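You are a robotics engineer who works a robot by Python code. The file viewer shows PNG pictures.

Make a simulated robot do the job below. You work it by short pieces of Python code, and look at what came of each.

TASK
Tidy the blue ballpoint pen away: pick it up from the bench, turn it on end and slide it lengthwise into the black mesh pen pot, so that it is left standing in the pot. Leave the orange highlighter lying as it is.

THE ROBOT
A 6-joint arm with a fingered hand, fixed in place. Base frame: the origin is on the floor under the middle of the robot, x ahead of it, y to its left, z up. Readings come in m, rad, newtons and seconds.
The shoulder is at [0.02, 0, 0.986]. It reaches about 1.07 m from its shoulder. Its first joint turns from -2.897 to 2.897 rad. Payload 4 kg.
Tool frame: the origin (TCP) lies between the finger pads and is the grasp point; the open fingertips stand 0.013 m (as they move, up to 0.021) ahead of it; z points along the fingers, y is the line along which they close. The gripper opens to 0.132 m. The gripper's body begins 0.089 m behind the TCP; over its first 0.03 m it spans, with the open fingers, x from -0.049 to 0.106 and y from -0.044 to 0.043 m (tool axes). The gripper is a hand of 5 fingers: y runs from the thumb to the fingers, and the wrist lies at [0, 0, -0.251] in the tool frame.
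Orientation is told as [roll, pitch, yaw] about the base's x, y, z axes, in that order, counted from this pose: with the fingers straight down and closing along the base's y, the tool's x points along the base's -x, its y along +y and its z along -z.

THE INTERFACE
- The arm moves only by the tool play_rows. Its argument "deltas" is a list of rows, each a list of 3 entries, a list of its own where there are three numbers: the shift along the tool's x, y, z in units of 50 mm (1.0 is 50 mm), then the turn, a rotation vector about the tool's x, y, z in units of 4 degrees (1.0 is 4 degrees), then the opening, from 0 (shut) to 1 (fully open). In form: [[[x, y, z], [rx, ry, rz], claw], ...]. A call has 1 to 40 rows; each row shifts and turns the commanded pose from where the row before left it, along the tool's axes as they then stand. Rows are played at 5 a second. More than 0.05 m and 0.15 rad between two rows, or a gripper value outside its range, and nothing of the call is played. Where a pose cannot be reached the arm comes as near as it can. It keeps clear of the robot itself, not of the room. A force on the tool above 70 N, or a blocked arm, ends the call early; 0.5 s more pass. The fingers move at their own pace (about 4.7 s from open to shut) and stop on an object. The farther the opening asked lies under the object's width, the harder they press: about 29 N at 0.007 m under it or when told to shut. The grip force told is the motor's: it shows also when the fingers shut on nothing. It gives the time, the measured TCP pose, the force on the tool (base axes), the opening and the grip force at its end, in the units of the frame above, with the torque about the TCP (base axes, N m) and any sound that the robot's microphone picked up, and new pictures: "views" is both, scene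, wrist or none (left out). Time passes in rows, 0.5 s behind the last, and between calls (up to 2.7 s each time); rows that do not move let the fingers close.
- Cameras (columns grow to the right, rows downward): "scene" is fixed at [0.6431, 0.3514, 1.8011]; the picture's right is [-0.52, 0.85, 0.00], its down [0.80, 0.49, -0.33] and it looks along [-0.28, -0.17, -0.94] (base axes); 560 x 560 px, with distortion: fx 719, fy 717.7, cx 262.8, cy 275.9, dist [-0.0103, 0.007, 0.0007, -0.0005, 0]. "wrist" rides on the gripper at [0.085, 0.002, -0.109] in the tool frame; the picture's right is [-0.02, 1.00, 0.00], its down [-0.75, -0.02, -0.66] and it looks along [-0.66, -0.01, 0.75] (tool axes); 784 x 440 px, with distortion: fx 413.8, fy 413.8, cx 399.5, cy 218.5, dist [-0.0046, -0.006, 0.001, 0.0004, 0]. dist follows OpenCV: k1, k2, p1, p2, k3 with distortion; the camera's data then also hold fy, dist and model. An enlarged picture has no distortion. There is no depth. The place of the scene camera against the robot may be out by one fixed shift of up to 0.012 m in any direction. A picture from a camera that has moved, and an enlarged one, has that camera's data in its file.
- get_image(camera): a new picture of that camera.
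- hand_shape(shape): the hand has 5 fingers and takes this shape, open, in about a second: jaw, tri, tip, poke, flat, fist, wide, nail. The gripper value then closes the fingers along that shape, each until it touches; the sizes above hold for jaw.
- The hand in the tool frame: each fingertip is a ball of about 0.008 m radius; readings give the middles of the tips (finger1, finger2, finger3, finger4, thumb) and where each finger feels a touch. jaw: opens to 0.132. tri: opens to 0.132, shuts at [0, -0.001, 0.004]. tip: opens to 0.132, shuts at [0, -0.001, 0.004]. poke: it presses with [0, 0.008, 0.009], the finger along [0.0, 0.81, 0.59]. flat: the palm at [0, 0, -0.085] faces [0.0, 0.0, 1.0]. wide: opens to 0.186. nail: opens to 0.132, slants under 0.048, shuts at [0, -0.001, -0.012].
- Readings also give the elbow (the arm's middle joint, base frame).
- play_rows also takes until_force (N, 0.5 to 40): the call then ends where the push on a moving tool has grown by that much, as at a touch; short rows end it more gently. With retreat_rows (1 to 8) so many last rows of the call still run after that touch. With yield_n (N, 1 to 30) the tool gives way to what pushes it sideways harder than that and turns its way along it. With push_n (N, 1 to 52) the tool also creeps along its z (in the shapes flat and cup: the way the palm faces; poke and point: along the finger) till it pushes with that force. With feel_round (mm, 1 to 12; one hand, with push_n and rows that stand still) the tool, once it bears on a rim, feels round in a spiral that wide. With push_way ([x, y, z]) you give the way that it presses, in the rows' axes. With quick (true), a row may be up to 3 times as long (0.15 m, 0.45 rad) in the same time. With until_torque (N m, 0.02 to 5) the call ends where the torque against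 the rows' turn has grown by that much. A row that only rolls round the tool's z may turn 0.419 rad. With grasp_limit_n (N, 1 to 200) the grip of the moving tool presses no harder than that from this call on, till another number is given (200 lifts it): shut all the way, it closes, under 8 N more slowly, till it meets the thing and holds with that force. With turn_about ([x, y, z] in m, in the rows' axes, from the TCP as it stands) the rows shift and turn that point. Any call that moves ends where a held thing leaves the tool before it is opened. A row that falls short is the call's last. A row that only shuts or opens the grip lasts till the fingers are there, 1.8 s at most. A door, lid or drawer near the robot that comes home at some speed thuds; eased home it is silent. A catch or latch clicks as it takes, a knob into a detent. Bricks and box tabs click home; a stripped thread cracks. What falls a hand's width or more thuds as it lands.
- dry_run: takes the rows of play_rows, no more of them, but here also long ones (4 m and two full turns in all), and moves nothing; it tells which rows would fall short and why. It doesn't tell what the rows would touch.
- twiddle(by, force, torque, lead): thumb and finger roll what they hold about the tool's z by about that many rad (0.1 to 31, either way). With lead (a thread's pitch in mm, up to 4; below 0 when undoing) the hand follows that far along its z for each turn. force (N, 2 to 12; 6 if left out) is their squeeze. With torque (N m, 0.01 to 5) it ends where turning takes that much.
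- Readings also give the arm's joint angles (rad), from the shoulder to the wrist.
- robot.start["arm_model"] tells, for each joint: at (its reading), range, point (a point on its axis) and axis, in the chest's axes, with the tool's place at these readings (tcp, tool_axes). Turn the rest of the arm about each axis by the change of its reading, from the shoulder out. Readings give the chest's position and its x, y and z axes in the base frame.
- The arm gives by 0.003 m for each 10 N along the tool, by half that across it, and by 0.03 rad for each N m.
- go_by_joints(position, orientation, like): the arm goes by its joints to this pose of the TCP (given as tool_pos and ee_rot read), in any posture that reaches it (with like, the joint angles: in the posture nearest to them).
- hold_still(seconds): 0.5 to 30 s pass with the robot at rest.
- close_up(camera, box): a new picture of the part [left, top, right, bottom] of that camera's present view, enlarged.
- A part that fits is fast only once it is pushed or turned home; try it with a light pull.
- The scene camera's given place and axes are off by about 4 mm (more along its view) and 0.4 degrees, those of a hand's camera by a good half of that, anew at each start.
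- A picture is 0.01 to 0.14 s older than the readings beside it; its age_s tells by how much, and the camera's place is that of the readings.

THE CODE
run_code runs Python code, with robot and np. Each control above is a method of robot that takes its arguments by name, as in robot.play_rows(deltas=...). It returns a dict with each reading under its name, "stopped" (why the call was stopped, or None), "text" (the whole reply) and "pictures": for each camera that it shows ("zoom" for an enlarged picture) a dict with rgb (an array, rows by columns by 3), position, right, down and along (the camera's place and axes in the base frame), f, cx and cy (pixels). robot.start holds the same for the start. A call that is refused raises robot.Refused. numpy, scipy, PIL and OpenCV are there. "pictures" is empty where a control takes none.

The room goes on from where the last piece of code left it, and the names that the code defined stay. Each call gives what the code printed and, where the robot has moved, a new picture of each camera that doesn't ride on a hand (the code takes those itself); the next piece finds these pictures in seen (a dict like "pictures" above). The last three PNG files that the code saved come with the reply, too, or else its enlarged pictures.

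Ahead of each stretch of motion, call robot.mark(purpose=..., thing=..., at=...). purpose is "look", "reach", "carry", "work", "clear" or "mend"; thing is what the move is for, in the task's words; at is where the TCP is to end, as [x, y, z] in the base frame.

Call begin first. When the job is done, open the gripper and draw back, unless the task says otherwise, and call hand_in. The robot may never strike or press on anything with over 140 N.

Request:
begin()

```text
The code runs in /workdir/runs/start0.
time: 0.0
tool_pos: [0.4288, -0.0334, 1.1646]
ee_rot: [0.001, -0.001, 0.0]
ft_force: [-0.4, 0.1, 0.5]
wrist_torque: [0.03, 0.0, 0.0]
finger_gap: 0.1319
grasp_force: 0.0
shape: jaw
fingertips: [[0.0352, 0.074, 0.0053], [0.0125, 0.074, 0.005], [-0.0117, 0.0742, 0.0054], [-0.0355, 0.0741, 0.0045], [0.0004, -0.0763, 0.0036]]
joint angles: [0.084, 0.024, 0.0, 1.723, 0.0, 1.395, -1.655]
elbow: [0.0712, -0.0025, 1.4402]
chest position: [0.0001, -0.0005, 0.9858]
chest axes: [[1.0, 0.0, 0.0], [0.0, 1.0, 0.0], [0.0, 0.0, 1.0]]
at 0 s; pictures: scene
```

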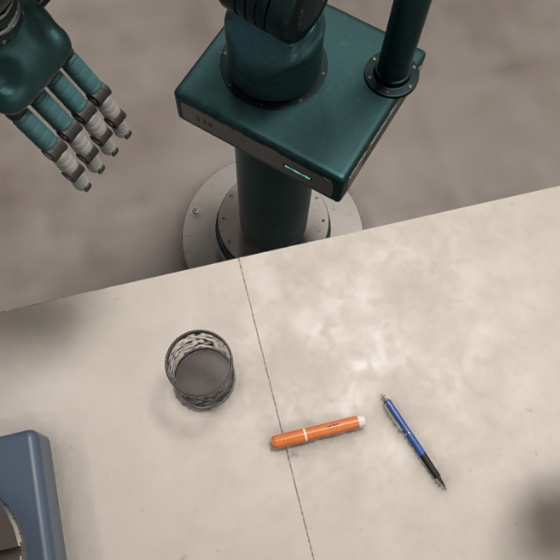

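```python
import json
from PIL import Image
s=robot.start
for k,v in s.items():
    if k!='pictures': print(k,v)
print({k:{a:b for a,b in v.items() if a!='rgb'} for k,v in s['pictures'].items()})
w=robot.get_image(camera='wrist')
print(w['text'])
W0=w['pictures']['wrist']
print({a:b for a,b in W0.items() if a!='rgb'})
Image.fromarray(W0['rgb']).save('w0.png')
z=robot.close_up(camera='scene',box=[355,380,475,500]); Zpen=z['pictures']['zoom']
Image.fromarray(Zpen['rgb']).save('zpen.png')
print({a:b for a,b in Zpen.items() if a!='rgb'})
z=robot.close_up(camera='scene',box=[140,310,260,430]); Zpot=z['pictures']['zoom']
Image.fromarray(Zpot['rgb']).save('zpot.png')
print({a:b for a,b in Zpot.items() if a!='rgb'})
```

```text
stopped None
text time: 0.0
tool_pos: [0.4288, -0.0334, 1.1646]
ee_rot: [0.001, -0.001, 0.0]
ft_force: [-0.4, 0.1, 0.5]
wrist_torque: [0.03, 0.0, 0.0]
finger_gap: 0.1319
grasp_force: 0.0
shape: jaw
fingertips: [[0.0352, 0.074, 0.0053], [0.0125, 0.074, 0.005], [-0.0117, 0.0742, 0.0054], [-0.0355, 0.0741, 0.0045], [0.0004, -0.0763, 0.0036]]
joint angles: [0.084, 0.024, 0.0, 1.723, 0.0, 1.395, -1.655]
elbow: [0.0712, -0.0025, 1.4402]
chest position: [0.0001, -0.0005, 0.9858]
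chest axes: [[1.0, 0.0, 0.0], [0.0, 1.0, 0.0], [0.0, 0.0, 1.0]]
time 0.0
tool_pos [0.4288, -0.0334, 1.1646]
ee_rot [0.001, -0.001, 0.0]
ft_force [-0.4, 0.1, 0.5]
wrist_torque [0.03, 0.0, 0.0]
finger_gap 0.1319
grasp_force 0.0
shape jaw
fingertips [[0.0352, 0.074, 0.0053], [0.0125, 0.074, 0.005], [-0.0117, 0.0742, 0.0054], [-0.0355, 0.0741, 0.0045], [0.0004, -0.0763, 0.0036]]
joint angles [0.084, 0.024, 0.0, 1.723, 0.0, 1.395, -1.655]
elbow [0.0712, -0.0025, 1.4402]
chest position [0.0001, -0.0005, 0.9858]
chest axes [[1.0, 0.0, 0.0], [0.0, 1.0, 0.0], [0.0, 0.0, 1.0]]
arm_model {'at': [0.0843, 0.02374, 0.0, 1.72281, -0.00035, 1.39504, -1.65457], 'range': [[-2.86234, 2.86234], [-1.46608, 2.05949], [0.0, 0.0], [0.03491, 2.56563], [-1.46608, 1.46608], [-2.00713, 2.00713], [-3.00197, 3.00197]], 'point': [[0.02, 0.0, -0.1761], [0.02, 0.0, 0.0], [0.0232, -0.0003, 0.1364], [0.071, -0.0043, 0.4536], [0.346, -0.0275, 0.4456], [0.4285, -0.0345, 0.4309], [0.4285, -0.0345, 0.3609]], 'axis': [[0.0, 0.0, -1.0], [0.0841, 0.9965, 0.0], [0.0, 0.0, 0.0], [0.0841, 0.9965, 0.0], [-0.1743, 0.0147, -0.9846], [0.0837, 0.9965, 0.0001], [-0.0001, 0.0001, -1.0]], 'slides': [False, False, False, False, False, False, False], 'tcp': [0.4285, -0.0344, 0.1795], 'tool_axes': [[-1.0, 0.0, 0.0001], [0.0, 1.0, 0.0001], [-0.0001, 0.0001, -1.0]]}
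{'scene': {'position': array([0.6431, 0.3514, 1.8011]), 'right': array([-0.5215,  0.8533,  0.    ]), 'down': array([ 0.8047,  0.4917, -0.3327]), 'along': array([-0.2839, -0.1735, -0.943 ]), 'f': 719.0, 'cx': 262.8, 'cy': 275.9, 'fy': 717.7, 'dist': array([-0.0103,  0.007 ,  0.0007, -0.0005,  0.    ]), 'model': 'radial', 'age_s': 0.042}, 'wrist': {'position': array([ 0.3447, -0.0318,  1.2743]), 'right': array([2.100e-02, 9.998e-01, 8.000e-04]), 'down': array([ 0.753 , -0.0164,  0.6579]), 'along': array([ 0.6578, -0.0132, -0.7531]), 'f': 413.8, 'cx': 399.5, 'cy': 218.5, 'fy': 413.8, 'dist': array([-0.0046, -0.006 ,  0.001 ,  0.0004,  0.    ]), 'model': 'radial', 'age_s': 0.035}}
taken
{'position': array([ 0.3447, -0.0318,  1.2743]), 'right': array([2.100e-02, 9.998e-01, 8.000e-04]), 'down': array([ 0.753 , -0.0164,  0.6579]), 'along': array([ 0.6578, -0.0132, -0.7531]), 'f': 413.8, 'cx': 399.5, 'cy': 218.5, 'fy': 413.8, 'dist': array([-0.0046, -0.006 ,  0.001 ,  0.0004,  0.    ]), 'model': 'radial', 'age_s': 0.035}
{'position': array([0.6431, 0.3514, 1.8011]), 'right': array([-0.5215,  0.8533,  0.    ]), 'down': array([ 0.8047,  0.4917, -0.3327]), 'along': array([-0.2839, -0.1735, -0.943 ]), 'f': 3343.2, 'cx': -428.9, 'cy': -485.0, 'age_s': 0.042}
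{'position': array([0.6431, 0.3514, 1.8011]), 'right': array([-0.5215,  0.8533,  0.    ]), 'down': array([ 0.8047,  0.4917, -0.3327]), 'along': array([-0.2839, -0.1735, -0.943 ]), 'f': 3350.3, 'cx': 572.6, 'cy': -159.3, 'age_s': 0.042}
at 0 s; pictures: w0.png, zpen.png, zpot.png
```

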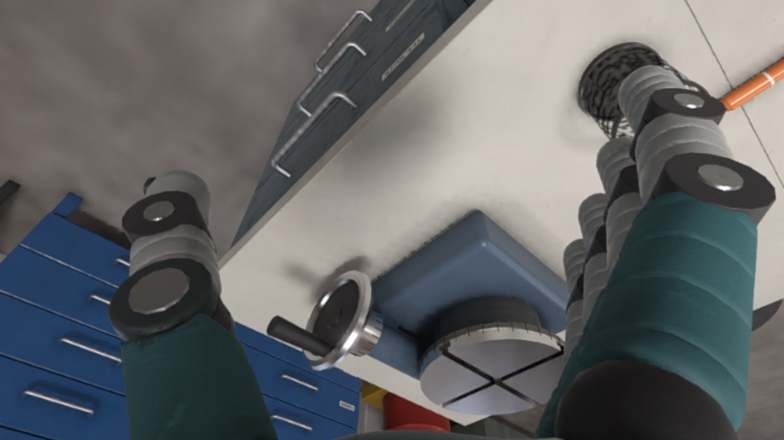

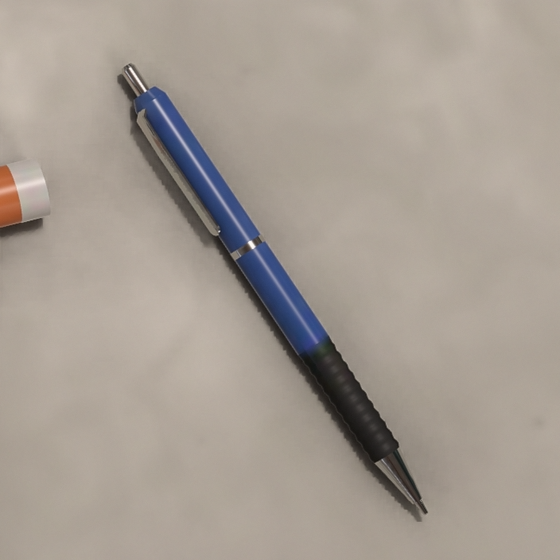

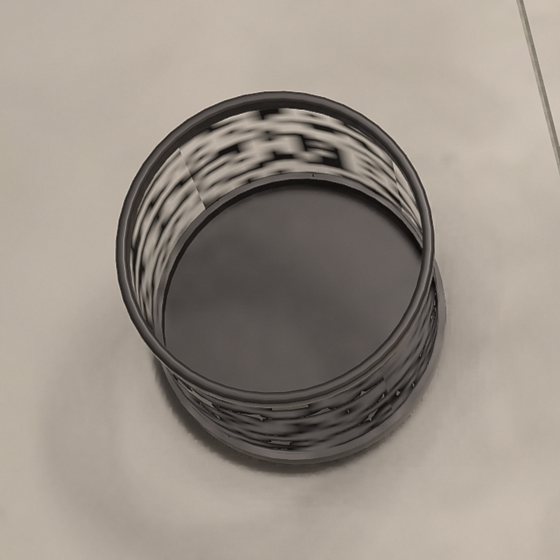

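```python
z=robot.close_up(camera='wrist',box=[664,20,784,140]); Zw1=z['pictures']['zoom']
Image.fromarray(Zw1['rgb']).save('a.png')
z=robot.close_up(camera='scene',box=[260,375,380,495]); Zh=z['pictures']['zoom']
Image.fromarray(Zh['rgb']).save('b.png')
z=robot.close_up(camera='wrist',box=[560,20,720,160]); Zw2=z['pictures']['zoom']
Image.fromarray(Zw2['rgb']).save('c.png')
print(Zw1['rgb'].shape,Zw2['rgb'].shape)
```

```text
(443, 784, 3) (443, 784, 3)
at 0 s; pictures: a.png, b.png, c.png
```

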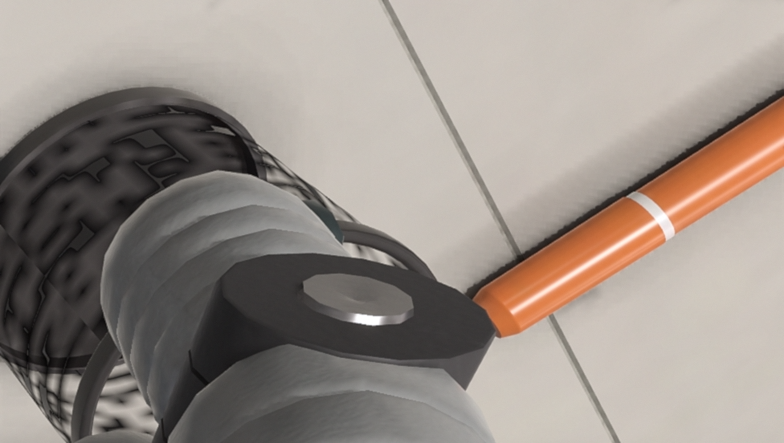

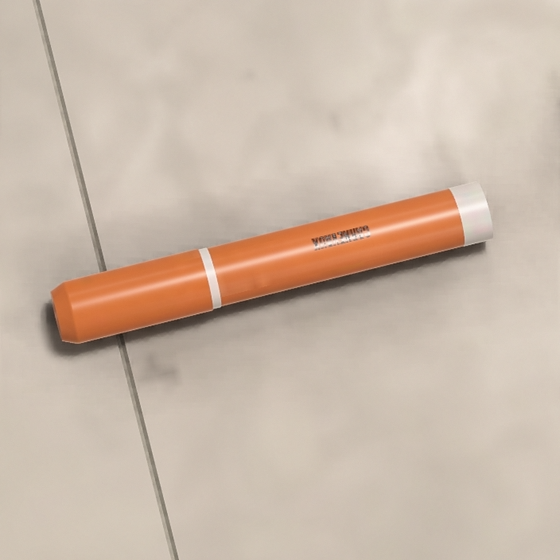

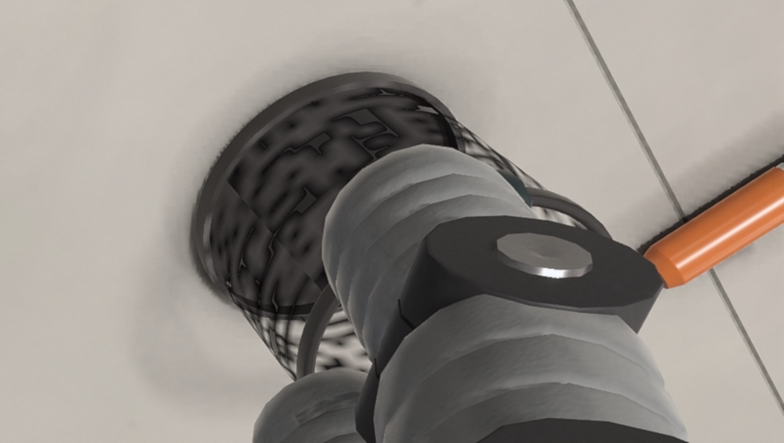

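```python
import cv2
from scipy.spatial.transform import Rotation as Rot
from scipy.optimize import least_squares
def ray(P,u,v):
    fy=P.get('fy',P['f'])
    if 'dist' in P and P['dist'] is not None:
        K=np.array([[P['f'],0,P['cx']],[0,fy,P['cy']],[0,0,1.]])
        x,y=cv2.undistortPoints(np.array([[[u,v]]],float),K,np.array(P['dist'],float))[0,0]
    else:
        x,y=(u-P['cx'])/P['f'],(v-P['cy'])/fy
    d=x*np.array(P['right'])+y*np.array(P['down'])+np.array(P['along'])
    return np.array(P['position'],float),d/np.linalg.norm(d)
def onz(P,u,v,z):
    o,d=ray(P,u,v); return o+d*(z-o[2])/d[2]
def proj(P,X):
    X=np.atleast_2d(X)-np.array(P['position'])
    c=np.stack([X@P['right'],X@P['down'],X@P['along']],1)
    fy=P.get('fy',P['f'])
    K=np.array([[P['f'],0,P['cx']],[0,fy,P['cy']],[0,0,1.]])
    D=np.array(P['dist'],float) if P.get('dist') is not None else np.zeros(5)
    return cv2.projectPoints(c,np.zeros(3),np.zeros(3),K,D)[0][:,0]
def tri(rs):
    A=np.zeros((3,3));b=np.zeros(3)
    for o,d in rs:
        M=np.eye(3)-np.outer(d,d);A+=M;b+=M@o
    X=np.linalg.solve(A,b)
    return X,[np.linalg.norm(np.cross(X-o,d)) for o,d in rs]
S0=s['pictures']['scene']
print('ring',tri([ray(Zw1,652,216),ray(Zh,210,278)]))
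print('end',tri([ray(Zw1,502,310),ray(Zh,70,313)]))
# seam: scene plane x wrist rays
def plane(P,a,b):
    o,d1=ray(P,*a);_,d2=ray(P,*b);n=np.cross(d1,d2);return o,n/np.linalg.norm(n)
o,n=plane(Zh,(36,0),(174,559))
for uv in [(384,0),(616,442)]:
    o2,d=ray(Zw1,*uv);print('seam',o2+d*((o-o2)@n)/(d@n))
o,n=plane(S0,(0,312),(559,186))
for uv in [(493,0),(222,268)]:
    o2,d=ray(W0,*uv);print('edge',o2+d*((o-o2)@n)/(d@n))
```

```text
ring (array([0.51806817, 0.33787865, 0.86889658]), [np.float64(0.00024151180917230937), np.float64(0.00024151180917219954)])
end (array([0.5457353 , 0.31021985, 0.86869473]), [np.float64(0.0002011695509681385), np.float64(0.00020116955096806735)])
seam [0.46278256 0.24380865 0.86046607]
seam [0.59691467 0.37827487 0.85772943]
edge [0.44259056 0.05066808 0.86501251]
edge [ 0.79573219 -0.30324613  0.86236456]
at 0 s; pictures: none, as the robot has not moved
```

```python
ZT=0.860
btn=onz(Zpen,127,66,ZT+.005); tip=onz(Zpen,426,514,ZT+.005); ringp=onz(Zpen,248,248,ZT+.005); grip=onz(Zpen,316,349,ZT+.005)
print(btn,tip,ringp,grip,np.linalg.norm(tip-btn), np.degrees(np.arctan2(*(tip-btn)[[1,0]])))
print('dia',np.linalg.norm(onz(Zpen,233,258,ZT+.005)-onz(Zpen,263,237,ZT+.005)))
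print('clip',onz(Zpen,140,112,ZT+.008),onz(Zpen,217,235,ZT+.008))
hl1=onz(Zh,52,316,ZT+.008);hl2=onz(Zh,490,210,ZT+.008);print('hl',hl1,hl2)
rim=[(116,245),(275,91),(435,245),(275,404),(160,138),(388,134),(163,360),(388,358)]
base=[(447,310),(300,464),(405,422),(200,422),(170,375),(436,260)]
def fitc(P,pts,z):
    X=np.array([onz(P,*p,z)[:2] for p in pts])
    r=least_squares(lambda c:np.linalg.norm(X-c[:2],axis=1)-c[2],[*X.mean(0),.04]);return r.x,r.fun
print('base',fitc(Zpot,base,ZT+.002))
for h in [.08,.09,.1,.11,.12]: print(h,fitc(Zpot,rim,ZT+h)[0])
print('table edge',onz(S0,0,312,ZT),onz(S0,559,186,ZT))
print('rotary',onz(S0,45,432,ZT+.04),onz(S0,62,559,ZT+.04))
print('post',onz(S0,390,75,0.80))
```

```text
[0.41983418 0.39776534 0.865     ] [0.48433403 0.52348348 0.865     ] [0.44678735 0.45005884 0.865     ] [0.4612131 0.4784806 0.865    ] 0.14129855582844275 62.83985022197902
dia 0.01036040035009911
clip [0.4299849  0.40679196 0.868     ] [0.4487364  0.44083342 0.868     ]
hl [0.54908481 0.30629412 0.868     ] [0.46145522 0.39465619 0.868     ]
base (array([0.52264783, 0.18894152, 0.04059522]), array([-2.67477967e-04, -7.43062847e-05,  1.80860536e-04, -1.82411257e-05,
        2.00950689e-05,  1.59069774e-04]))
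0.08 [0.51994013 0.18505094 0.04178097]
0.09 [0.52137039 0.18698276 0.04129576]
0.1 [0.52280065 0.18891458 0.04081056]
0.11 [0.52423091 0.1908464  0.04032535]
0.12 [0.52566117 0.19277822 0.03984015]
table edge [ 0.59139252 -0.10054448  0.86      ] [0.01610276 0.47369572 0.86      ]
rotary [0.6867723  0.06286257 0.9       ] [0.79367325 0.16864712 0.9       ]
post [-0.06619233  0.16271571  0.8       ]
at 0 s; pictures: none, as the robot has not moved
```

```python
AM=s['arm_model']; CH=np.array([0,0,0.986])
q0=np.array(AM['at']); RNG=np.array(AM['range'])
def fk(q,allp=False):
    R=np.eye(3);t=np.zeros(3);pts=[]
    for i in range(7):
        a=np.array(AM['axis'][i]);p=np.array(AM['point'][i])
        pts.append(R@p+t+CH)
        if np.linalg.norm(a)<.5: continue
        Ri=Rot.from_rotvec(a/np.linalg.norm(a)*(q[i]-q0[i])).as_matrix()
        t=R@(p-Ri@p)+t;R=R@Ri
    P=R@np.array(AM['tcp'])+t+CH; Rt=R@np.array(AM['tool_axes']).T
    return (P,Rt,np.array(pts)) if allp else (P,Rt)
R0=np.diag([-1.,1,-1])
def Rof(rpy): return Rot.from_euler('xyz',rpy).as_matrix()@R0
def rpyof(R): return Rot.from_matrix(R@R0.T).as_euler('xyz')
IDX=[0,1,3,4,5,6]
def ik(P,R,qi):
    def f(x):
        q=np.zeros(7);q[IDX]=x;p,r=fk(q)
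        return np.r_[p-P,0.3*Rot.from_matrix(r@R.T).as_rotvec()]
    r=least_squares(f,np.clip(np.array(qi)[IDX],RNG[IDX,0]+1e-4,RNG[IDX,1]-1e-4),bounds=(RNG[IDX,0],RNG[IDX,1]))
    q=np.zeros(7);q[IDX]=r.x;return q,np.linalg.norm(r.fun)
robot.mark(purpose='reach',thing='blue ballpoint pen',at=[0.44,0.436,0.872])
r=robot.hand_shape(shape='nail');print(r['text'])
W1=robot.get_image(camera='wrist')['pictures']['wrist'];Image.fromarray(W1['rgb']).save('w1.png')
z=robot.close_up(camera='scene',box=[0,0,220,220]);Image.fromarray(z['pictures']['zoom']['rgb']).save('h.png')
```

```text
time: 0.9
tool_pos: [0.4288, -0.0334, 1.1646]
ee_rot: [0.001, -0.001, 0.0]
ft_force: [-0.1, 0.1, 0.1]
wrist_torque: [0.02, -0.03, 0.0]
finger_gap: 0.132
grasp_force: 0.0
shape: nail
fingertips: [[0.0348, 0.101, -0.011], [0.0125, 0.074, 0.005], [-0.0117, 0.0742, 0.0054], [-0.0358, 0.1012, -0.0109], [0.0004, -0.0763, 0.0036]]
joint angles: [0.084, 0.024, 0.0, 1.723, 0.0, 1.395, -1.655]
elbow: [0.0712, -0.0025, 1.4402]
chest position: [0.0001, -0.0005, 0.9858]
chest axes: [[1.0, 0.0, 0.0], [0.0, 1.0, 0.0], [0.0, 0.0, 1.0]]
at 1 s; pictures: scene, w1.png, h.png
```

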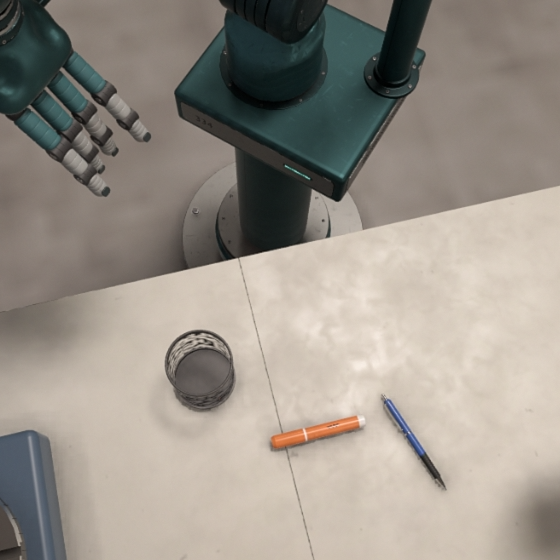

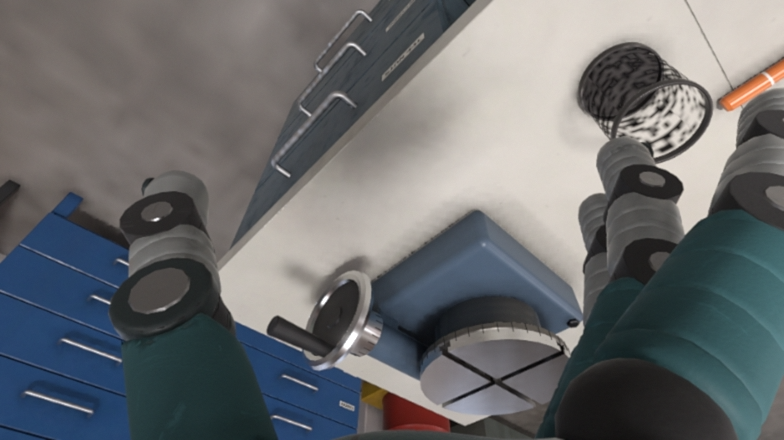

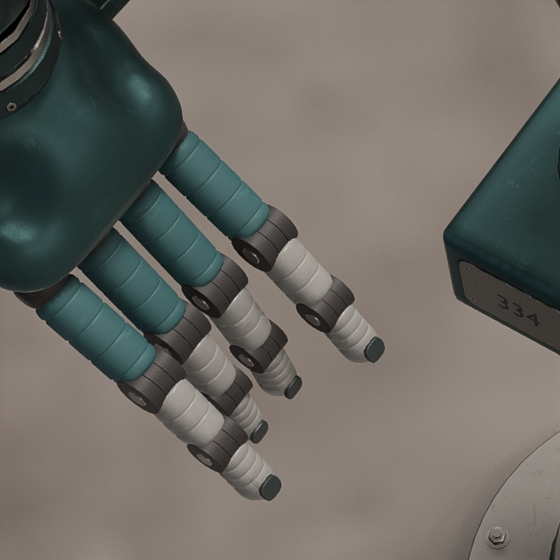

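```python
np.set_printoptions(precision=4,suppress=True,linewidth=160)
POT=np.array([0.5227,0.1889]);PH=0.10;PR=0.0408
def circ(c,r,z,n=72):
    a=np.linspace(0,2*np.pi,n);return np.c_[c[0]+r*np.cos(a),c[1]+r*np.sin(a),np.full(n,z)]
def draw(P,polys,name):
    im=np.ascontiguousarray(P['rgb']).copy()
    for X in polys:
        for p in proj(P,X): cv2.circle(im,(int(round(p[0])),int(round(p[1]))),1,(0,255,0),-1)
    Image.fromarray(im).save(name)
Zw3=robot.close_up(camera='wrist',box=[560,25,730,175])['pictures']['zoom']
draw(Zw3,[circ(POT,PR,ZT+.001),circ(POT,PR,ZT+PH)],'c.png')
u=(tip-btn)/np.linalg.norm(tip-btn);yaw=np.arctan2(u[1],u[0])
G=btn+0.035*u;G[2]=ZT+.004
Rg=Rof([0,0,yaw]);qg,e=ik(G,Rg,[-.7,.6,0,1.7,0,.8,-1.9]);print(G,qg,e)
def Rins(psi,dn):
    psi=np.radians(psi);dn=np.radians(dn)
    z=np.array([np.cos(psi)*np.cos(dn),np.sin(psi)*np.cos(dn),-np.sin(dn)])
    x=np.array([np.cos(psi)*np.sin(dn),np.sin(psi)*np.sin(dn),np.cos(dn)])
    return np.c_[x,np.cross(z,x),z]
for psi in range(-130,131,15):
    out=[]
    for zz in [0.985,1.10]:
        best=None
        for qi in [qg,[-.7,.6,0,1.7,1,.5,-1],[-.3,.3,0,2.3,0,-1,1.5],[-.3,.3,0,2.3,0,-1,-2.9],[0,.6,0,1.7,-1,.5,2]]:
            q,e=ik(np.r_[POT,zz],Rins(psi,10),qi)
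            if best is None or e<best[1]-1e-5: best=(q,e)
        out.append(best)
    print(psi,[(o[0].round(2).tolist(),round(float(o[1]),4)) for o in out])
```

```text
[0.4358 0.4289 0.864 ] [-0.8008  0.6445  0.      1.6621  0.0001  0.8349 -1.8667] 8.956823734159544e-14
-130 [([-0.43, 0.89, 0.0, 1.36, -0.65, 2.01, -1.17], 0.1451), ([-0.43, 0.71, 0.0, 1.41, -0.59, 2.01, -1.26], 0.1917)]
-115 [([-0.76, 0.85, 0.0, 1.67, 1.47, 1.03, 2.98], 0.1867), ([-0.76, 0.66, 0.0, 1.73, 1.47, 0.97, 2.9], 0.2364)]
-100 [([-0.83, 0.84, 0.0, 1.72, 1.47, 0.85, 2.88], 0.1531), ([-0.81, 0.64, 0.0, 1.76, 1.47, 0.78, 2.77], 0.1996)]
-85 [([-0.88, 0.82, 0.0, 1.77, 1.47, 0.69, 2.81], 0.1138), ([-0.86, 0.61, 0.0, 1.79, 1.47, 0.62, 2.65], 0.1561)]
-70 [([-0.93, 0.8, 0.0, 1.83, 1.47, 0.54, 2.77], 0.0715), ([-0.91, 0.59, 0.0, 1.83, 1.47, 0.48, 2.57], 0.1084)]
-55 [([-0.98, 0.79, 0.0, 1.92, 1.47, 0.38, 2.78], 0.0291), ([-0.96, 0.56, 0.0, 1.9, 1.47, 0.35, 2.54], 0.0589)]
-40 [([-1.02, 0.76, 0.0, 2.1, 1.44, 0.19, 2.88], 0.0), ([-1.01, 0.53, 0.0, 2.02, 1.47, 0.21, 2.57], 0.011)]
-25 [([-1.02, 0.69, 0.0, 2.33, 1.38, -0.09, 3.0], 0.0), ([-1.02, 0.43, 0.0, 2.23, 1.36, -0.02, 2.65], 0.0)]
-10 [([-0.96, 0.62, 0.0, 2.49, 1.33, -0.41, 3.0], 0.0127), ([-0.96, 0.32, 0.0, 2.41, 1.22, -0.32, 2.64], 0.0)]
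5 [([-0.84, 0.6, 0.0, 2.57, 1.29, -0.77, 2.96], 0.0266), ([-0.81, 0.21, 0.0, 2.53, 0.96, -0.66, 2.44], 0.0)]
20 [([-0.37, 0.41, 0.0, 2.57, 0.05, -1.21, 1.62], 0.0283), ([-0.38, 0.09, 0.0, 2.54, 0.06, -0.88, 1.62], 0.0)]
35 [([0.1, 0.58, 0.0, 2.57, -1.27, -0.81, 0.22], 0.0285), ([0.07, 0.2, 0.0, 2.53, -0.92, -0.68, 0.74], 0.0)]
50 [([0.25, 0.67, 0.0, 2.54, -1.41, -0.46, 0.0], 0.0), ([0.23, 0.31, 0.0, 2.43, -1.21, -0.34, 0.51], 0.0)]
65 [([0.3, 0.69, 0.0, 2.35, -1.38, -0.12, 0.13], 0.0), ([0.3, 0.42, 0.0, 2.25, -1.35, -0.04, 0.49], 0.0)]
80 [([0.3, 0.75, 0.0, 2.12, -1.43, 0.17, 0.25], 0.0), ([0.29, 0.52, 0.0, 2.03, -1.47, 0.19, 0.56], 0.0074)]
95 [([0.26, 0.78, 0.0, 1.94, -1.47, 0.37, 0.36], 0.0258), ([0.24, 0.55, 0.0, 1.91, -1.47, 0.34, 0.6], 0.0549)]
110 [([0.21, 0.8, 0.0, 1.84, -1.47, 0.52, 0.37], 0.068), ([0.19, 0.58, 0.0, 1.84, -1.47, 0.47, 0.57], 0.1044)]
125 [([0.16, 0.82, 0.0, 1.77, -1.47, 0.67, 0.33], 0.1105), ([0.14, 0.61, 0.0, 1.8, -1.47, 0.6, 0.49], 0.1524)]
at 1 s; pictures: c.png
```

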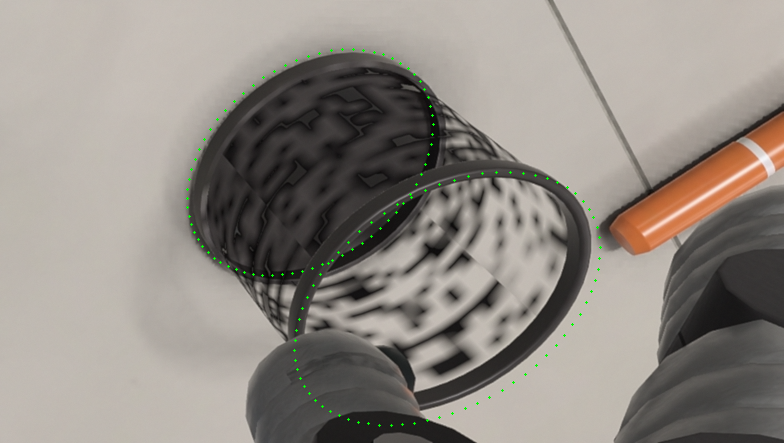

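```python
rimw=[(485,159),(591,238),(570,185),(555,335),(490,385),(430,407),(330,245),(400,184),(291,320)]
basew=[(192,205),(355,52),(240,108),(290,68),(415,72),(205,250)]
def fpot(x):
    c=x[:2];out=[]
    for P,pts,z,r in [(Zpot,rim,x[3],x[2]),(Zw3,rimw,x[3],x[2]),(Zpot,base,x[4],x[5]),(Zw3,basew,x[4],x[5])]:
        out+=[np.linalg.norm(onz(P,*p,z)[:2]-c)-r for p in pts]
    return out
rr=least_squares(fpot,[*POT,.04,.955,.861,.04]);print(rr.x,np.abs(rr.fun).max())
from scipy.spatial.transform import Slerp
def pose(r): return np.array(r['tool_pos'],float),Rof(r['ee_rot'])
def rows_of(P0,Ra,poses,claws):
    rows=[];p,R=P0,Ra
    if np.isscalar(claws): claws=[claws]*len(poses)
    for (P,Q),c in zip(poses,claws):
        d=R.T@(P-p);w=Rot.from_matrix(R.T@Q).as_rotvec()
        assert np.linalg.norm(d)<.0499 and np.linalg.norm(w)<.149,(d,w)
        rows.append([(d/.05).tolist(),(w/np.radians(4)).tolist(),float(c)]);p,R=P,Q
    return rows
def ss(t): t=np.clip(t,0,1);return t*t*(3-2*t)
def bez(C,t):
    C=[np.array(c,float) for c in C]
    while len(C)>1: C=[(1-t)*a+t*b for a,b in zip(C[:-1],C[1:])]
    return C[0]
def slerp(A,B,t): return A@Rot.from_rotvec(t*Rot.from_matrix(A.T@B).as_rotvec()).as_matrix()
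print('grip from/to',(grip-btn)@u,(onz(Zpen,386,455,ZT+.005)-btn)@u)
G=btn+0.104*u;G[2]=ZT+.004
Rg=Rof([0,0,yaw-np.pi])
P0,Ra=pose(r);PG=np.r_[G[:2],ZT+.05]
N=28
poses=[(bez([P0,np.r_[G[:2],1.12],PG],ss(i/N)),slerp(Ra,Rg,ss(i/(N-2)))) for i in range(1,N+1)]
rows=rows_of(P0,Ra,poses,0.021/0.132)
q=np.array(r['joint angles'])
for P,Q in poses[::3]:
    q,e=ik(P,Q,q);print(P,q,round(e,4))
print(robot.dry_run(deltas=rows)['text'])
```

```text
[0.5221 0.1887 0.0412 0.9557 0.8667 0.0409] 0.0013484405703085914
grip from/to 0.09070373646710002 0.12329733403697471
[ 0.4291 -0.0295  1.1643] [ 0.074   0.0238  0.      1.7262 -0.0058  1.3906 -1.6301] 0.0
[0.4329 0.023  1.1592] [-0.0542  0.032   0.      1.731  -0.0042  1.3774 -1.382 ] 0.0
[0.4399 0.1175 1.1466] [-0.2721  0.0834  0.      1.7051 -0.0017  1.3518 -0.932 ] 0.0
[0.448  0.2274 1.1245] [-0.4886  0.1958  0.      1.6221  0.0003  1.3226 -0.4076] 0.0
[0.4555 0.3299 1.0918] [-0.6486  0.3435  0.      1.5     0.0012  1.2972  0.0992] 0.0
[0.4613 0.4092 1.0497] [-0.748   0.4873  0.      1.3857  0.0012  1.2681  0.5462] 0.0
[0.465  0.4592 1.0025] [-0.8014  0.5998  0.      1.3212  0.0008  1.2202  0.91  ] 0.0
[0.4668 0.483  0.9573] [-0.8245  0.6728  0.      1.315   0.0003  1.1537  1.1681] 0.0
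[0.4673 0.4898 0.9233] [-0.8308  0.7122  0.      1.3384  0.0001  1.0908  1.2961] 0.0
[0.4673 0.4903 0.91  ] [-0.8313  0.7251  0.      1.3527  0.0001  1.0638  1.3055] 0.0
every row is in reach
fingertips at the last pose, as now bent (base frame): [[0.573, 0.474, 0.921], [0.538, 0.466, 0.905], [0.527, 0.445, 0.905], [0.541, 0.412, 0.921], [0.399, 0.524, 0.907]]
at 1 s; pictures: scene
```

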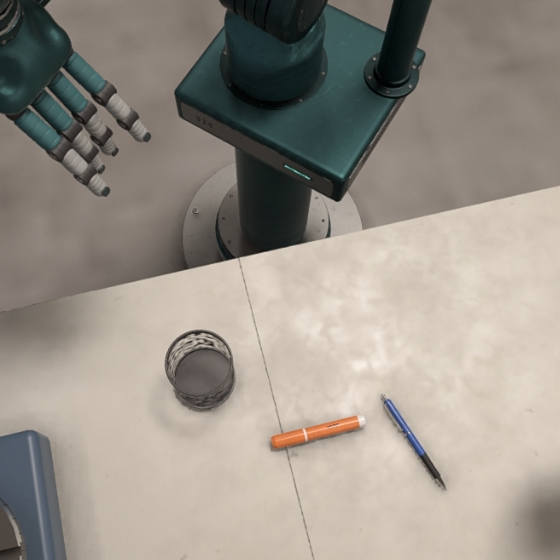

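```python
G=btn+0.106*u;G[2]=ZT+.004
PG=np.r_[G[:2],ZT+.045]
poses=[(bez([P0,np.r_[G[:2],1.12],PG],ss(i/N)),slerp(Ra,Rg,ss(i/(N-2)))) for i in range(1,N+1)]
rows=rows_of(P0,Ra,poses,0.022/0.132)
robot.mark(purpose='reach',thing='blue ballpoint pen',at=G.tolist())
r=robot.play_rows(deltas=rows,views='wrist');print(r['text']);print(PG,rpyof(Rg))
W2=r['pictures']['wrist'];Image.fromarray(W2['rgb']).save('w2.png')
Zw4=robot.close_up(camera='wrist',box=[220,60,580,360])['pictures']['zoom']
draw(Zw4,[np.array([btn,tip,ringp,grip])],'c.png')
```

```text
time: 7.0
tool_pos: [0.4672, 0.4917, 0.9061]
ee_rot: [-0.004, -0.002, -2.043]
ft_force: [-0.1, 0.0, -0.4]
wrist_torque: [0.0, 0.01, -0.03]
finger_gap: 0.022
grasp_force: 0.1
shape: nail
fingertips: [[0.0351, 0.103, -0.0127], [0.0123, 0.0187, -0.0102], [-0.012, 0.019, -0.0105], [-0.0351, 0.1027, -0.0117], [0.0005, -0.0222, -0.0134]]
joint angles: [-0.833, 0.733, 0.0, 1.347, -0.003, 1.066, 1.309]
elbow: [0.2478, 0.2442, 1.2977]
joints allow a turn about the tool's z of: [1.571, -4.189]
chest position: [0.0001, -0.0005, 0.9858]
chest axes: [[1.0, 0.0, 0.0], [0.0, 1.0, 0.0], [0.0, 0.0, 1.0]]
[0.4682 0.4921 0.905 ] [ 0.      0.     -2.0448]
at 7 s; pictures: scene, w2.png, c.png
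```

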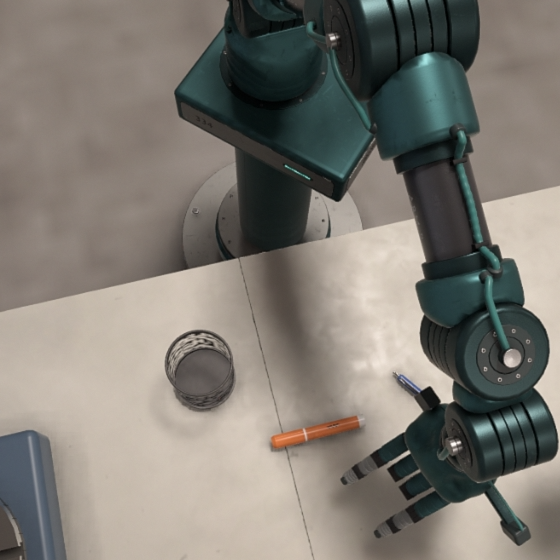

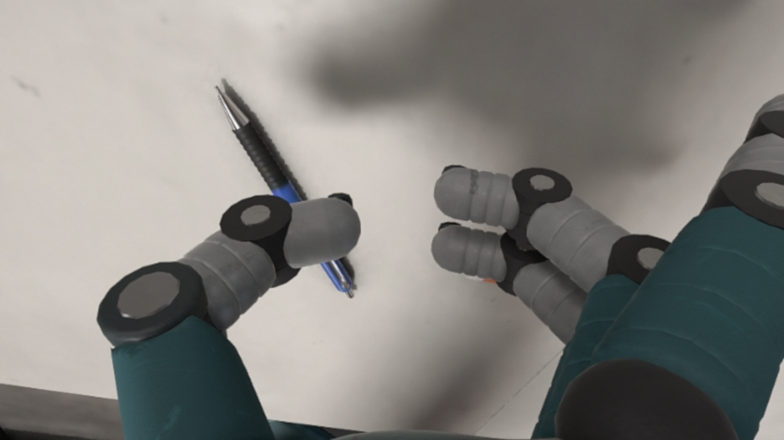

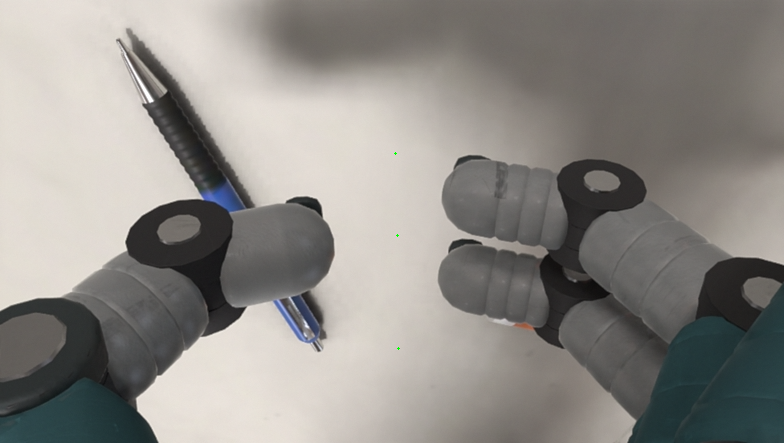

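```python
Zw5=robot.close_up(camera='wrist',box=[170,70,420,310])['pictures']['zoom']
Image.fromarray(Zw5['rgb']).save('a.png')
Zs2=robot.close_up(camera='scene',box=[340,340,460,460])['pictures']['zoom']
Image.fromarray(Zs2['rgb']).save('b.png')
W3=robot.get_image(camera='wrist')['pictures']['wrist']
print(np.abs(cv2.GaussianBlur(W3['rgb'].astype(float)-W2['rgb'],(5,5),0)).max())
for nm,uv in [('tip',(118,39)),('cone',(156,99)),('grip',(213,188)),('btn',(320,350))]:
    X=onz(Zw4,*uv,ZT+.005);print(nm,X,proj(Zw5,X),proj(Zs2,X))
print('hl',proj(Zs2,hl2))
```

```text
116.453125
tip [0.4153 0.5427 0.865 ] [[243.9591  30.6562]] [[672.8862 513.9139]]
cone [0.4119 0.5251 0.865 ] [[291.4069 105.5756]] [[620.0854 468.977 ]]
grip [0.4061 0.4937 0.865 ] [[362.579  216.7069]] [[526.584  390.2518]]
btn [0.392  0.4111 0.865 ] [[496.1846 418.9928]] [[285.5543 192.7507]]
hl [[117.4305 372.8026]]
at 7 s; pictures: a.png, b.png
```

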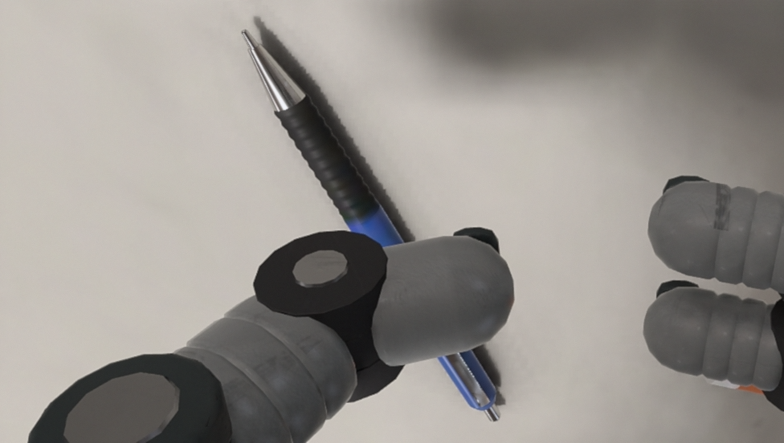

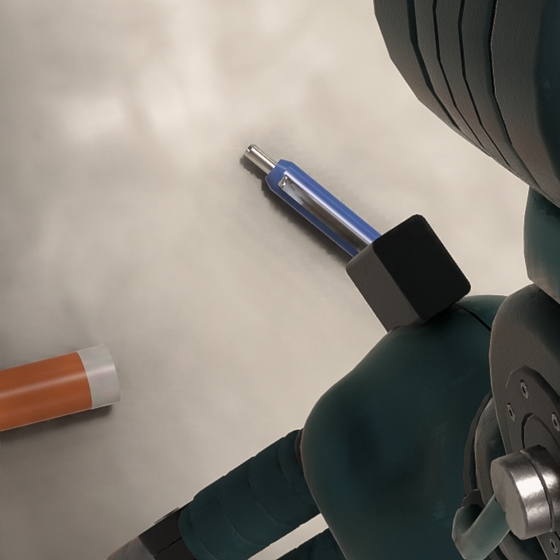

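```python
D=np.abs(W3['rgb'].astype(float)-W2['rgb']).max(2)
Image.fromarray(np.clip(D*3,0,255).astype(np.uint8)).save('d.png')
print(W2['position'],W3['position'],W2['age_s'],W3['age_s'])
print('btn',tri([ray(Zw5,496,418),ray(Zs2,249,150)]))
g=robot.get_image(camera='wrist');W4=g['pictures']['wrist'];print(g.keys())
seam=np.linspace(onz(Zh,36,0,ZT),onz(S0,239,258,ZT),20)
edge=np.linspace(onz(S0,0,312,ZT),onz(S0,559,186,ZT),80)
Pn,Rn=pose(r);tips=Pn+np.array(r['fingertips'])@Rn.T
draw(W4,[seam,edge,tips,np.array([hl2])],'a.png')
Zs3=robot.close_up(camera='scene',box=[320,430,440,550])['pictures']['zoom']
draw(Zs3,[tips],'b.png');print(proj(Zs3,tips))
```

```text
[0.5082 0.567  1.015 ] [0.5082 0.567  1.015 ] 0.043 0.043
btn (array([0.3823, 0.3974, 0.8515]), [np.float64(0.0005289849142372044), np.float64(0.0005289849142372244)])
dict_keys(['stopped', 'text', 'taken', 'pictures'])
[[305.6543 490.2885]
 [524.9158 225.8029]
 [468.5782 142.8835]
 [148.6591 239.7641]
 [629.6372  98.4103]]
at 7 s; pictures: d.png, a.png, b.png
```

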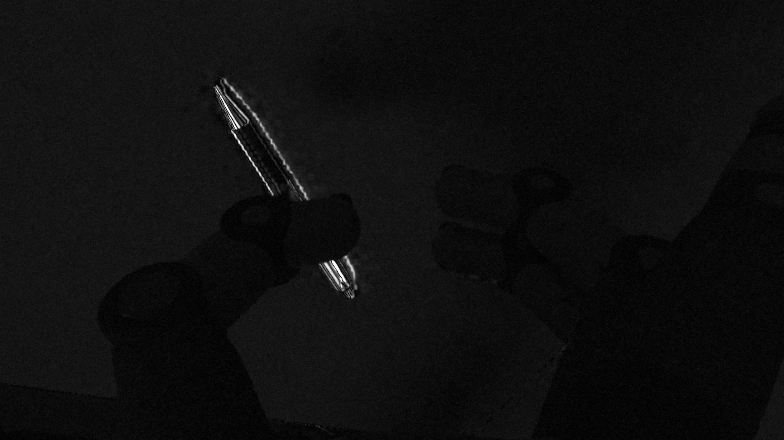

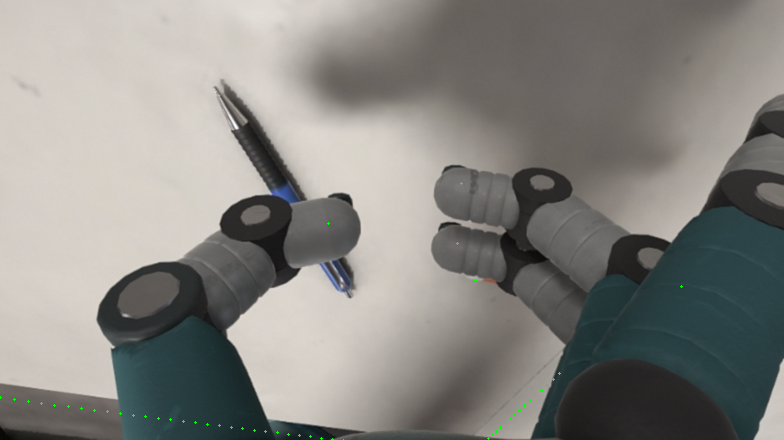

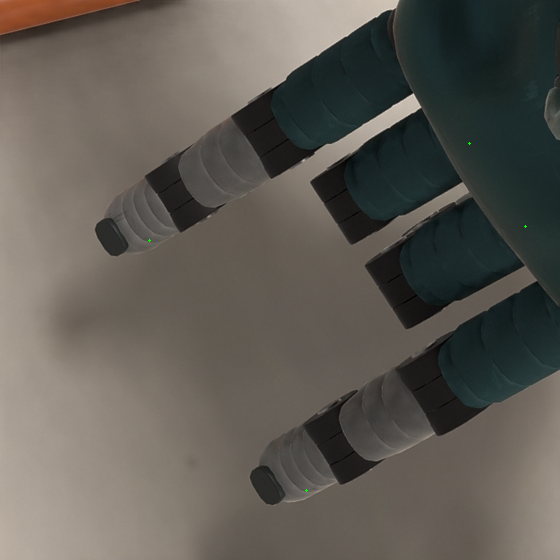

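```python
from scipy.ndimage import map_coordinates, gaussian_filter, gaussian_filter1d
def trace(P,a,b,kind,n=14,w=6):
    g=gaussian_filter(P['rgb'].astype(float).mean(2),.7)
    a=np.array(a,float);b=np.array(b,float);t=(b-a)/np.linalg.norm(b-a);nn=np.array([-t[1],t[0]])
    out=[];o=np.arange(-w,w+.01,.1)
    for k in np.linspace(0,1,n):
        c=a+k*(b-a)
        pr=np.mean([map_coordinates(g,((c+j*t)[None]+o[:,None]*nn)[:,::-1].T,order=3,mode='nearest') for j in range(-3,4)],0)
        i=np.argmin(pr-np.linspace(pr[0],pr[-1],len(pr))) if kind=='line' else np.argmax(np.abs(np.gradient(pr)))
        out.append(c+o[i]*nn)
    return np.array(out)
E_S=trace(S0,(110,287),(550,188),'edge');E_W0=trace(W0,(480,12),(250,240),'edge');E_W4=trace(W4,(6,383),(112,399),'edge',n=8)
M_S=trace(S0,(241,266),(313,553),'line');M_W0=trace(W1,(688,5),(727,82),'line',n=8);M_W4=trace(W4,(485,426),(555,356),'line',n=8)
for nm,P,X in [('ES',S0,E_S),('EW0',W0,E_W0),('EW4',W4,E_W4),('MS',S0,M_S),('MW0',W0,M_W0),('MW4',W4,M_W4)]:
    c=X.mean(0);v=np.linalg.svd(X-c)[2];print(nm,((X-c)@v[1]).round(1),X[0],X[-1])
W5=robot.get_image(camera='wrist')['pictures']['wrist']
print(np.abs(cv2.GaussianBlur(W5['rgb'].astype(float)-W3['rgb'],(5,5),0)).max())
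Za=robot.close_up(camera='wrist',box=[170,70,310,150])['pictures']['zoom'];Image.fromarray(Za['rgb']).save('a.png')
Zb=robot.close_up(camera='wrist',box=[280,240,420,320])['pictures']['zoom'];Image.fromarray(Zb['rgb']).save('b.png')
Zc=robot.close_up(camera='wrist',box=[280,150,520,290])['pictures']['zoom'];draw(Zc,[tips],'c.png');print(proj(Zc,tips))
```

```text
ES [-0.  -0.  -0.   0.1  0.2  0.2  0.1 -0.3 -0.1 -0.   0.2 -0.1  0.   0. ] [109.8683 286.4146] [549.8463 187.3171]
EW0 [ 0.2  0.   0.2 -0.2  0.  -0.3  0.   0.1 -0.3  0.1 -0.  -0.1  0.1  0.2] [480.  12.] [249.5072 239.5029]
EW4 [-0.  -0.1  0.   0.1  0.  -0.1  0.  -0. ] [  5.8955 383.6922] [112.0896 398.4067]
MS [-0.  -0.1  0.1 -0.   0.   0.1  0.   0.1 -0.1 -0.1 -0.   0.  -0.   0. ] [240.321  266.1703] [311.8361 553.292 ]
MW0 [ 0.1 -0.1 -0.1  0.1  0.  -0.1 -0.1  0.1] [687.9108   5.0452] [728.2489  81.3674]
MW4 [-1.  -0.5 -0.   0.6  0.9  1.5  1.9 -3.4] [483.3737 424.3737] [550.7574 351.7574]
2.0625
[[1671.7949 -125.4231]
 [ 586.6082  106.1775]
 [ 572.0137  293.9116]
 [1284.4569  432.0944]
 [ 162.8251  230.4792]]
at 7 s; pictures: a.png, b.png, c.png
```

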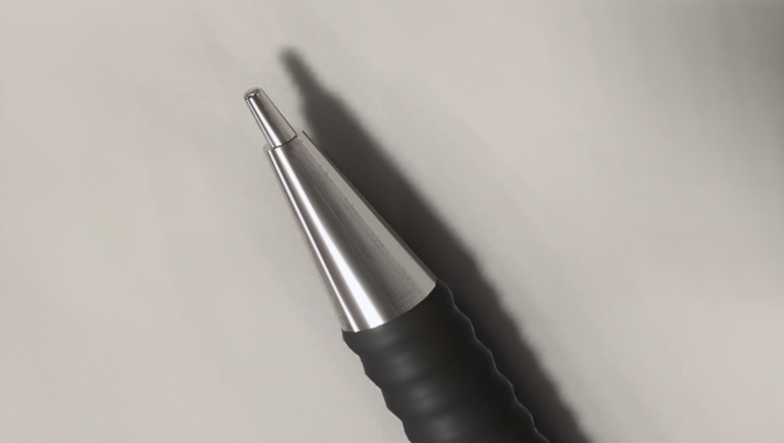

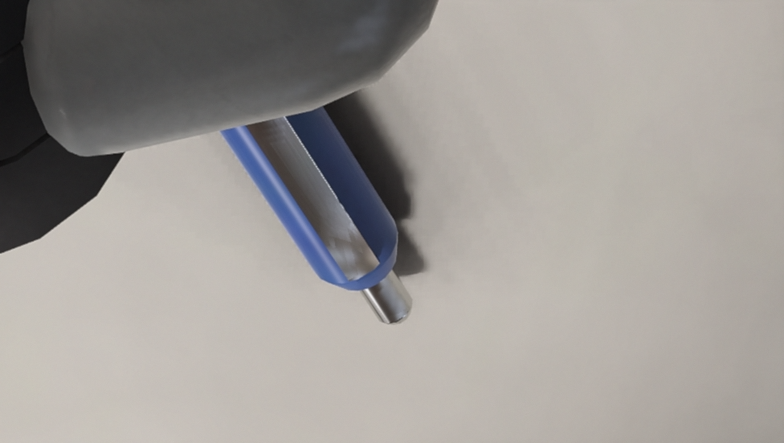

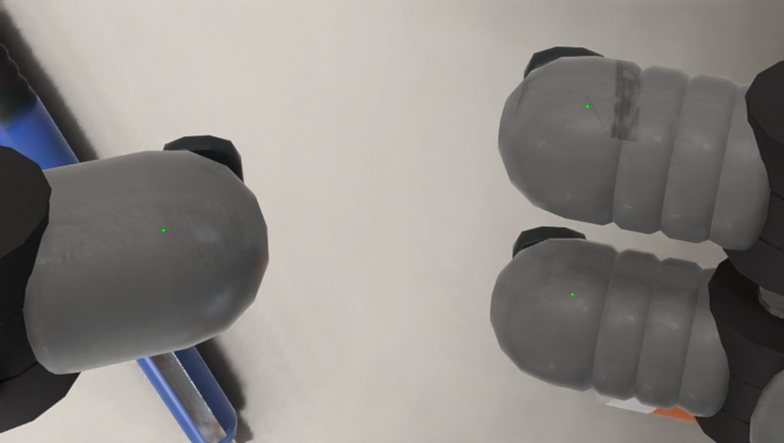

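```python
Zm=robot.close_up(camera='wrist',box=[450,340,600,435])['pictures']['zoom']
a_,b_=[proj(Zm,onz(W4,*p,ZT))[0] for p in [(483.4,424.4),(546,367)]]
M_Z=trace(Zm,a_,b_,'line',n=8,w=14)
c=M_Z.mean(0);v=np.linalg.svd(M_Z-c)[2];print(((M_Z-c)@v[1]).round(1))
def corr(P,x):
    Q=dict(P);M=np.c_[P['right'],P['down'],P['along']]
    Q['position']=np.array(P['position'])+M@x[:3];M=M@Rot.from_rotvec(x[3:6]).as_matrix()
    Q['right'],Q['down'],Q['along']=M.T;return Q
def ang(P,X,uv,sig): return ((proj(P,X)[0]-uv)/P['f']/sig).tolist()
def lres(P,pts,th,d,z,sig):
    n2=np.array([np.cos(th),np.sin(th),0]);A=n2*d+[0,0,z];t=np.array([-n2[1],n2[0],0])
    n=np.cross(A-P['position'],t);n/=np.linalg.norm(n)
    return [ray(P,*p)[1]@n/sig for p in pts]
def ends(X):
    c=X.mean(0);v=np.linalg.svd(X-c)[2][0];return [c+v*((X[0]-c)@v),c+v*((X[-1]-c)@v)]
def F(x):
    xs,xw=x[:6],x[6:12];zt=x[12];S=lambda P:corr(P,xs);W=lambda P:corr(P,xw)
    o=list(xs/np.r_[.007,.007,.009,[.006]*3])+list(xw/np.r_[[.002]*3,[.004]*3])
    for P,X in [(S(S0),E_S),(W(W0),E_W0),(W(W4),E_W4)]: o+=lres(P,ends(X),x[13],x[14],zt,.002)
    for P,X in [(S(S0),M_S),(W(W0),M_W0),(W(Zm),M_Z)]: o+=lres(P,ends(X),x[15],x[16],zt,.0012)
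    o+=ang(W(Zw1),x[17:20],(652,216),.0015)+ang(S(Zh),x[17:20],(210,278),.0007)+[(x[19]-zt-.0085)/.001]
    B=np.r_[x[20:22],zt+.0055];T=np.r_[x[22:24],zt+.0055]
    o+=ang(W(Zb),B,(397,310),.0015)+ang(S(Zs2),B,(248,149),.0006)+ang(W(Za),T,(252,93),.001)
    L=np.linalg.norm(onz(S(Zpen),127,66,zt+.0055)-onz(S(Zpen),426,514,zt+.0055))
    o+=[(np.linalg.norm(T-B)-L)/.0007]
    o+=ang(S(Zs3),tips[0],(284,477),.0015)+ang(S(Zs3),tips[3],(128,228),.0015)
    for i,uv in [(1,(579,137)),(2,(565,314)),(4,(170,249))]: o+=ang(W(Zc),tips[i],uv,.006)
    for P,pts,z,rad in [(S(Zpot),rim,x[27],x[26]),(W(Zw3),rimw,x[27],x[26]),(S(Zpot),base,zt+.003,x[28]),(W(Zw3),basew,zt+.001,x[28])]:
        o+=[(np.linalg.norm(onz(P,*p,z)[:2]-x[24:26])-rad)/.0015 for p in pts]
    return np.array(o)
x0=np.r_[np.zeros(12),.855,np.pi/4,.347,-np.pi/4,.155,.518,.338,.865,.385,.40,.41,.54,.522,.189,.041,.955,.04]
fit=least_squares(F,x0,x_scale=.01);x=fit.x
sd=np.sqrt(np.diag(np.linalg.inv(fit.jac.T@fit.jac)))
print(fit.fun.round(1));print('scene',x[:6],'wrist',x[6:12]);print('zt',x[12],sd[12]);print('pen',x[20:24],sd[20:24],np.linalg.norm(x[20:22]-x[22:24]));print('pot',x[24:],sd[24:])
```

```text
[ 0.4 -0.  -0.2 -0.3  0.  -0.1  0.1  0.1]
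[ 0.7  0.6  0.6 -0.3  0.3 -0.1  0.1 -0.9 -1.   0.8 -0.3 -1.3  0.3  0.   0.2 -0.3 -0.4 -0.1  0.5 -0.1 -0.1  0.1 -0.4  0.1 -0.2  0.1  0.3 -0.1  0.1 -0.2  0.4
 -0.1  0.5 -0.  -0.  -0.   0.1 -0.5 -0.1 -1.   0.6 -0.7  0.5  0.1 -0.5  0.3 -0.4 -0.2 -0.5 -0.8  0.3 -0.4 -0.9 -0.3  0.7 -0.4 -0.   1.   0.5 -0.2  0.1  1.1
  0.3 -0.   0.1  0.5 -0.2 -0.4  0.1  0.3 -0.3 -1.3 -0.4  0.2  1.3]
scene [ 0.0046  0.0039  0.0053 -0.002   0.0015 -0.0003] wrist [ 0.0002 -0.0018 -0.002   0.0031 -0.001  -0.0052]
zt 0.8490481564335786 0.0011857343368918028
pen [0.3857 0.4037 0.4095 0.5436] [0.0008 0.0008 0.0008 0.0008] 0.14192215111790227
pot [0.5221 0.1948 0.0417 0.9456 0.041 ] [0.0009 0.0009 0.0004 0.0014 0.0005]
at 7 s; pictures: 027_zoom.png
```

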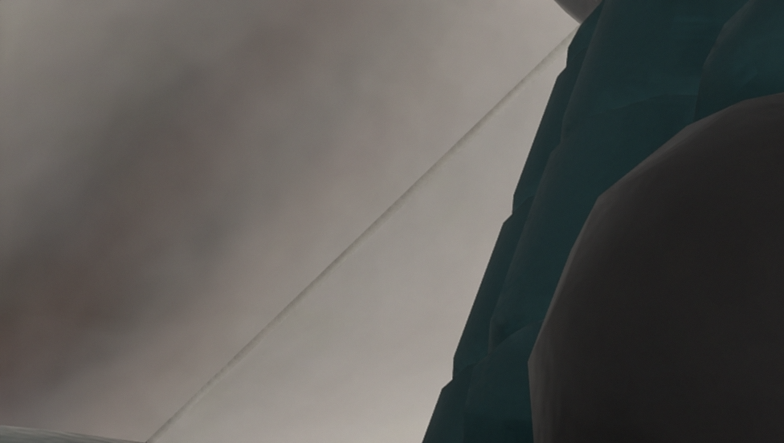

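```python
XS,XW=x[:6].copy(),x[6:12].copy();ZT=x[12];POT=x[24:26].copy();PR=x[26];ZR=x[27]
btn=np.r_[x[20:22],ZT+.0055];tip=np.r_[x[22:24],ZT+.0055];L=np.linalg.norm(tip-btn)
u=(tip-btn)/L;yaw=np.arctan2(u[1],u[0]);Rg=Rof([0,0,yaw-np.pi])
G=btn+0.1065*u+0.001*Rg[:,1];G[2]=ZT+.004
PG=np.r_[G[:2],ZT+.024]
P0,Ra=pose(r);N=8
poses=[(bez([P0,np.r_[G[:2],P0[2]-.005],PG],ss(i/N)),slerp(Ra,Rg,ss(i/N))) for i in range(1,N+1)]
robot.mark(purpose='reach',thing='blue ballpoint pen',at=G.tolist())
r=robot.play_rows(deltas=rows_of(P0,Ra,poses,0.022/0.132),views='wrist');print(r['text']);print(PG,rpyof(Rg))
W6=corr(r['pictures']['wrist'],XW)
draw(W6,[np.linspace(btn,tip,15)],'a.png')
Z6=corr(robot.close_up(camera='wrist',box=[250,90,550,390])['pictures']['zoom'],XW)
draw(Z6,[np.linspace(btn,tip,15)],'b.png')
```

```text
time: 9.1
tool_pos: [0.4049, 0.5074, 0.8728]
ee_rot: [0.004, 0.001, -1.743]
ft_force: [0.3, -1.0, 0.1]
wrist_torque: [0.02, 0.01, 0.01]
finger_gap: 0.022
grasp_force: 0.0
shape: nail
fingertips: [[0.0351, 0.103, -0.0127], [0.0123, 0.0187, -0.0102], [-0.012, 0.019, -0.0105], [-0.0351, 0.1027, -0.0117], [0.0005, -0.0222, -0.0134]]
joint angles: [-0.923, 0.707, 0.0, 1.504, 0.005, 0.927, 1.091]
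elbow: [0.217, 0.2585, 1.3099]
joints allow a turn about the tool's z of: [1.92, -4.014]
chest position: [0.0001, -0.0005, 0.9858]
chest axes: [[1.0, 0.0, 0.0], [0.0, 1.0, 0.0], [0.0, 0.0, 1.0]]
[0.4046 0.5085 0.873 ] [ 0.      0.     -1.7392]
at 9 s; pictures: scene, a.png, b.png
```

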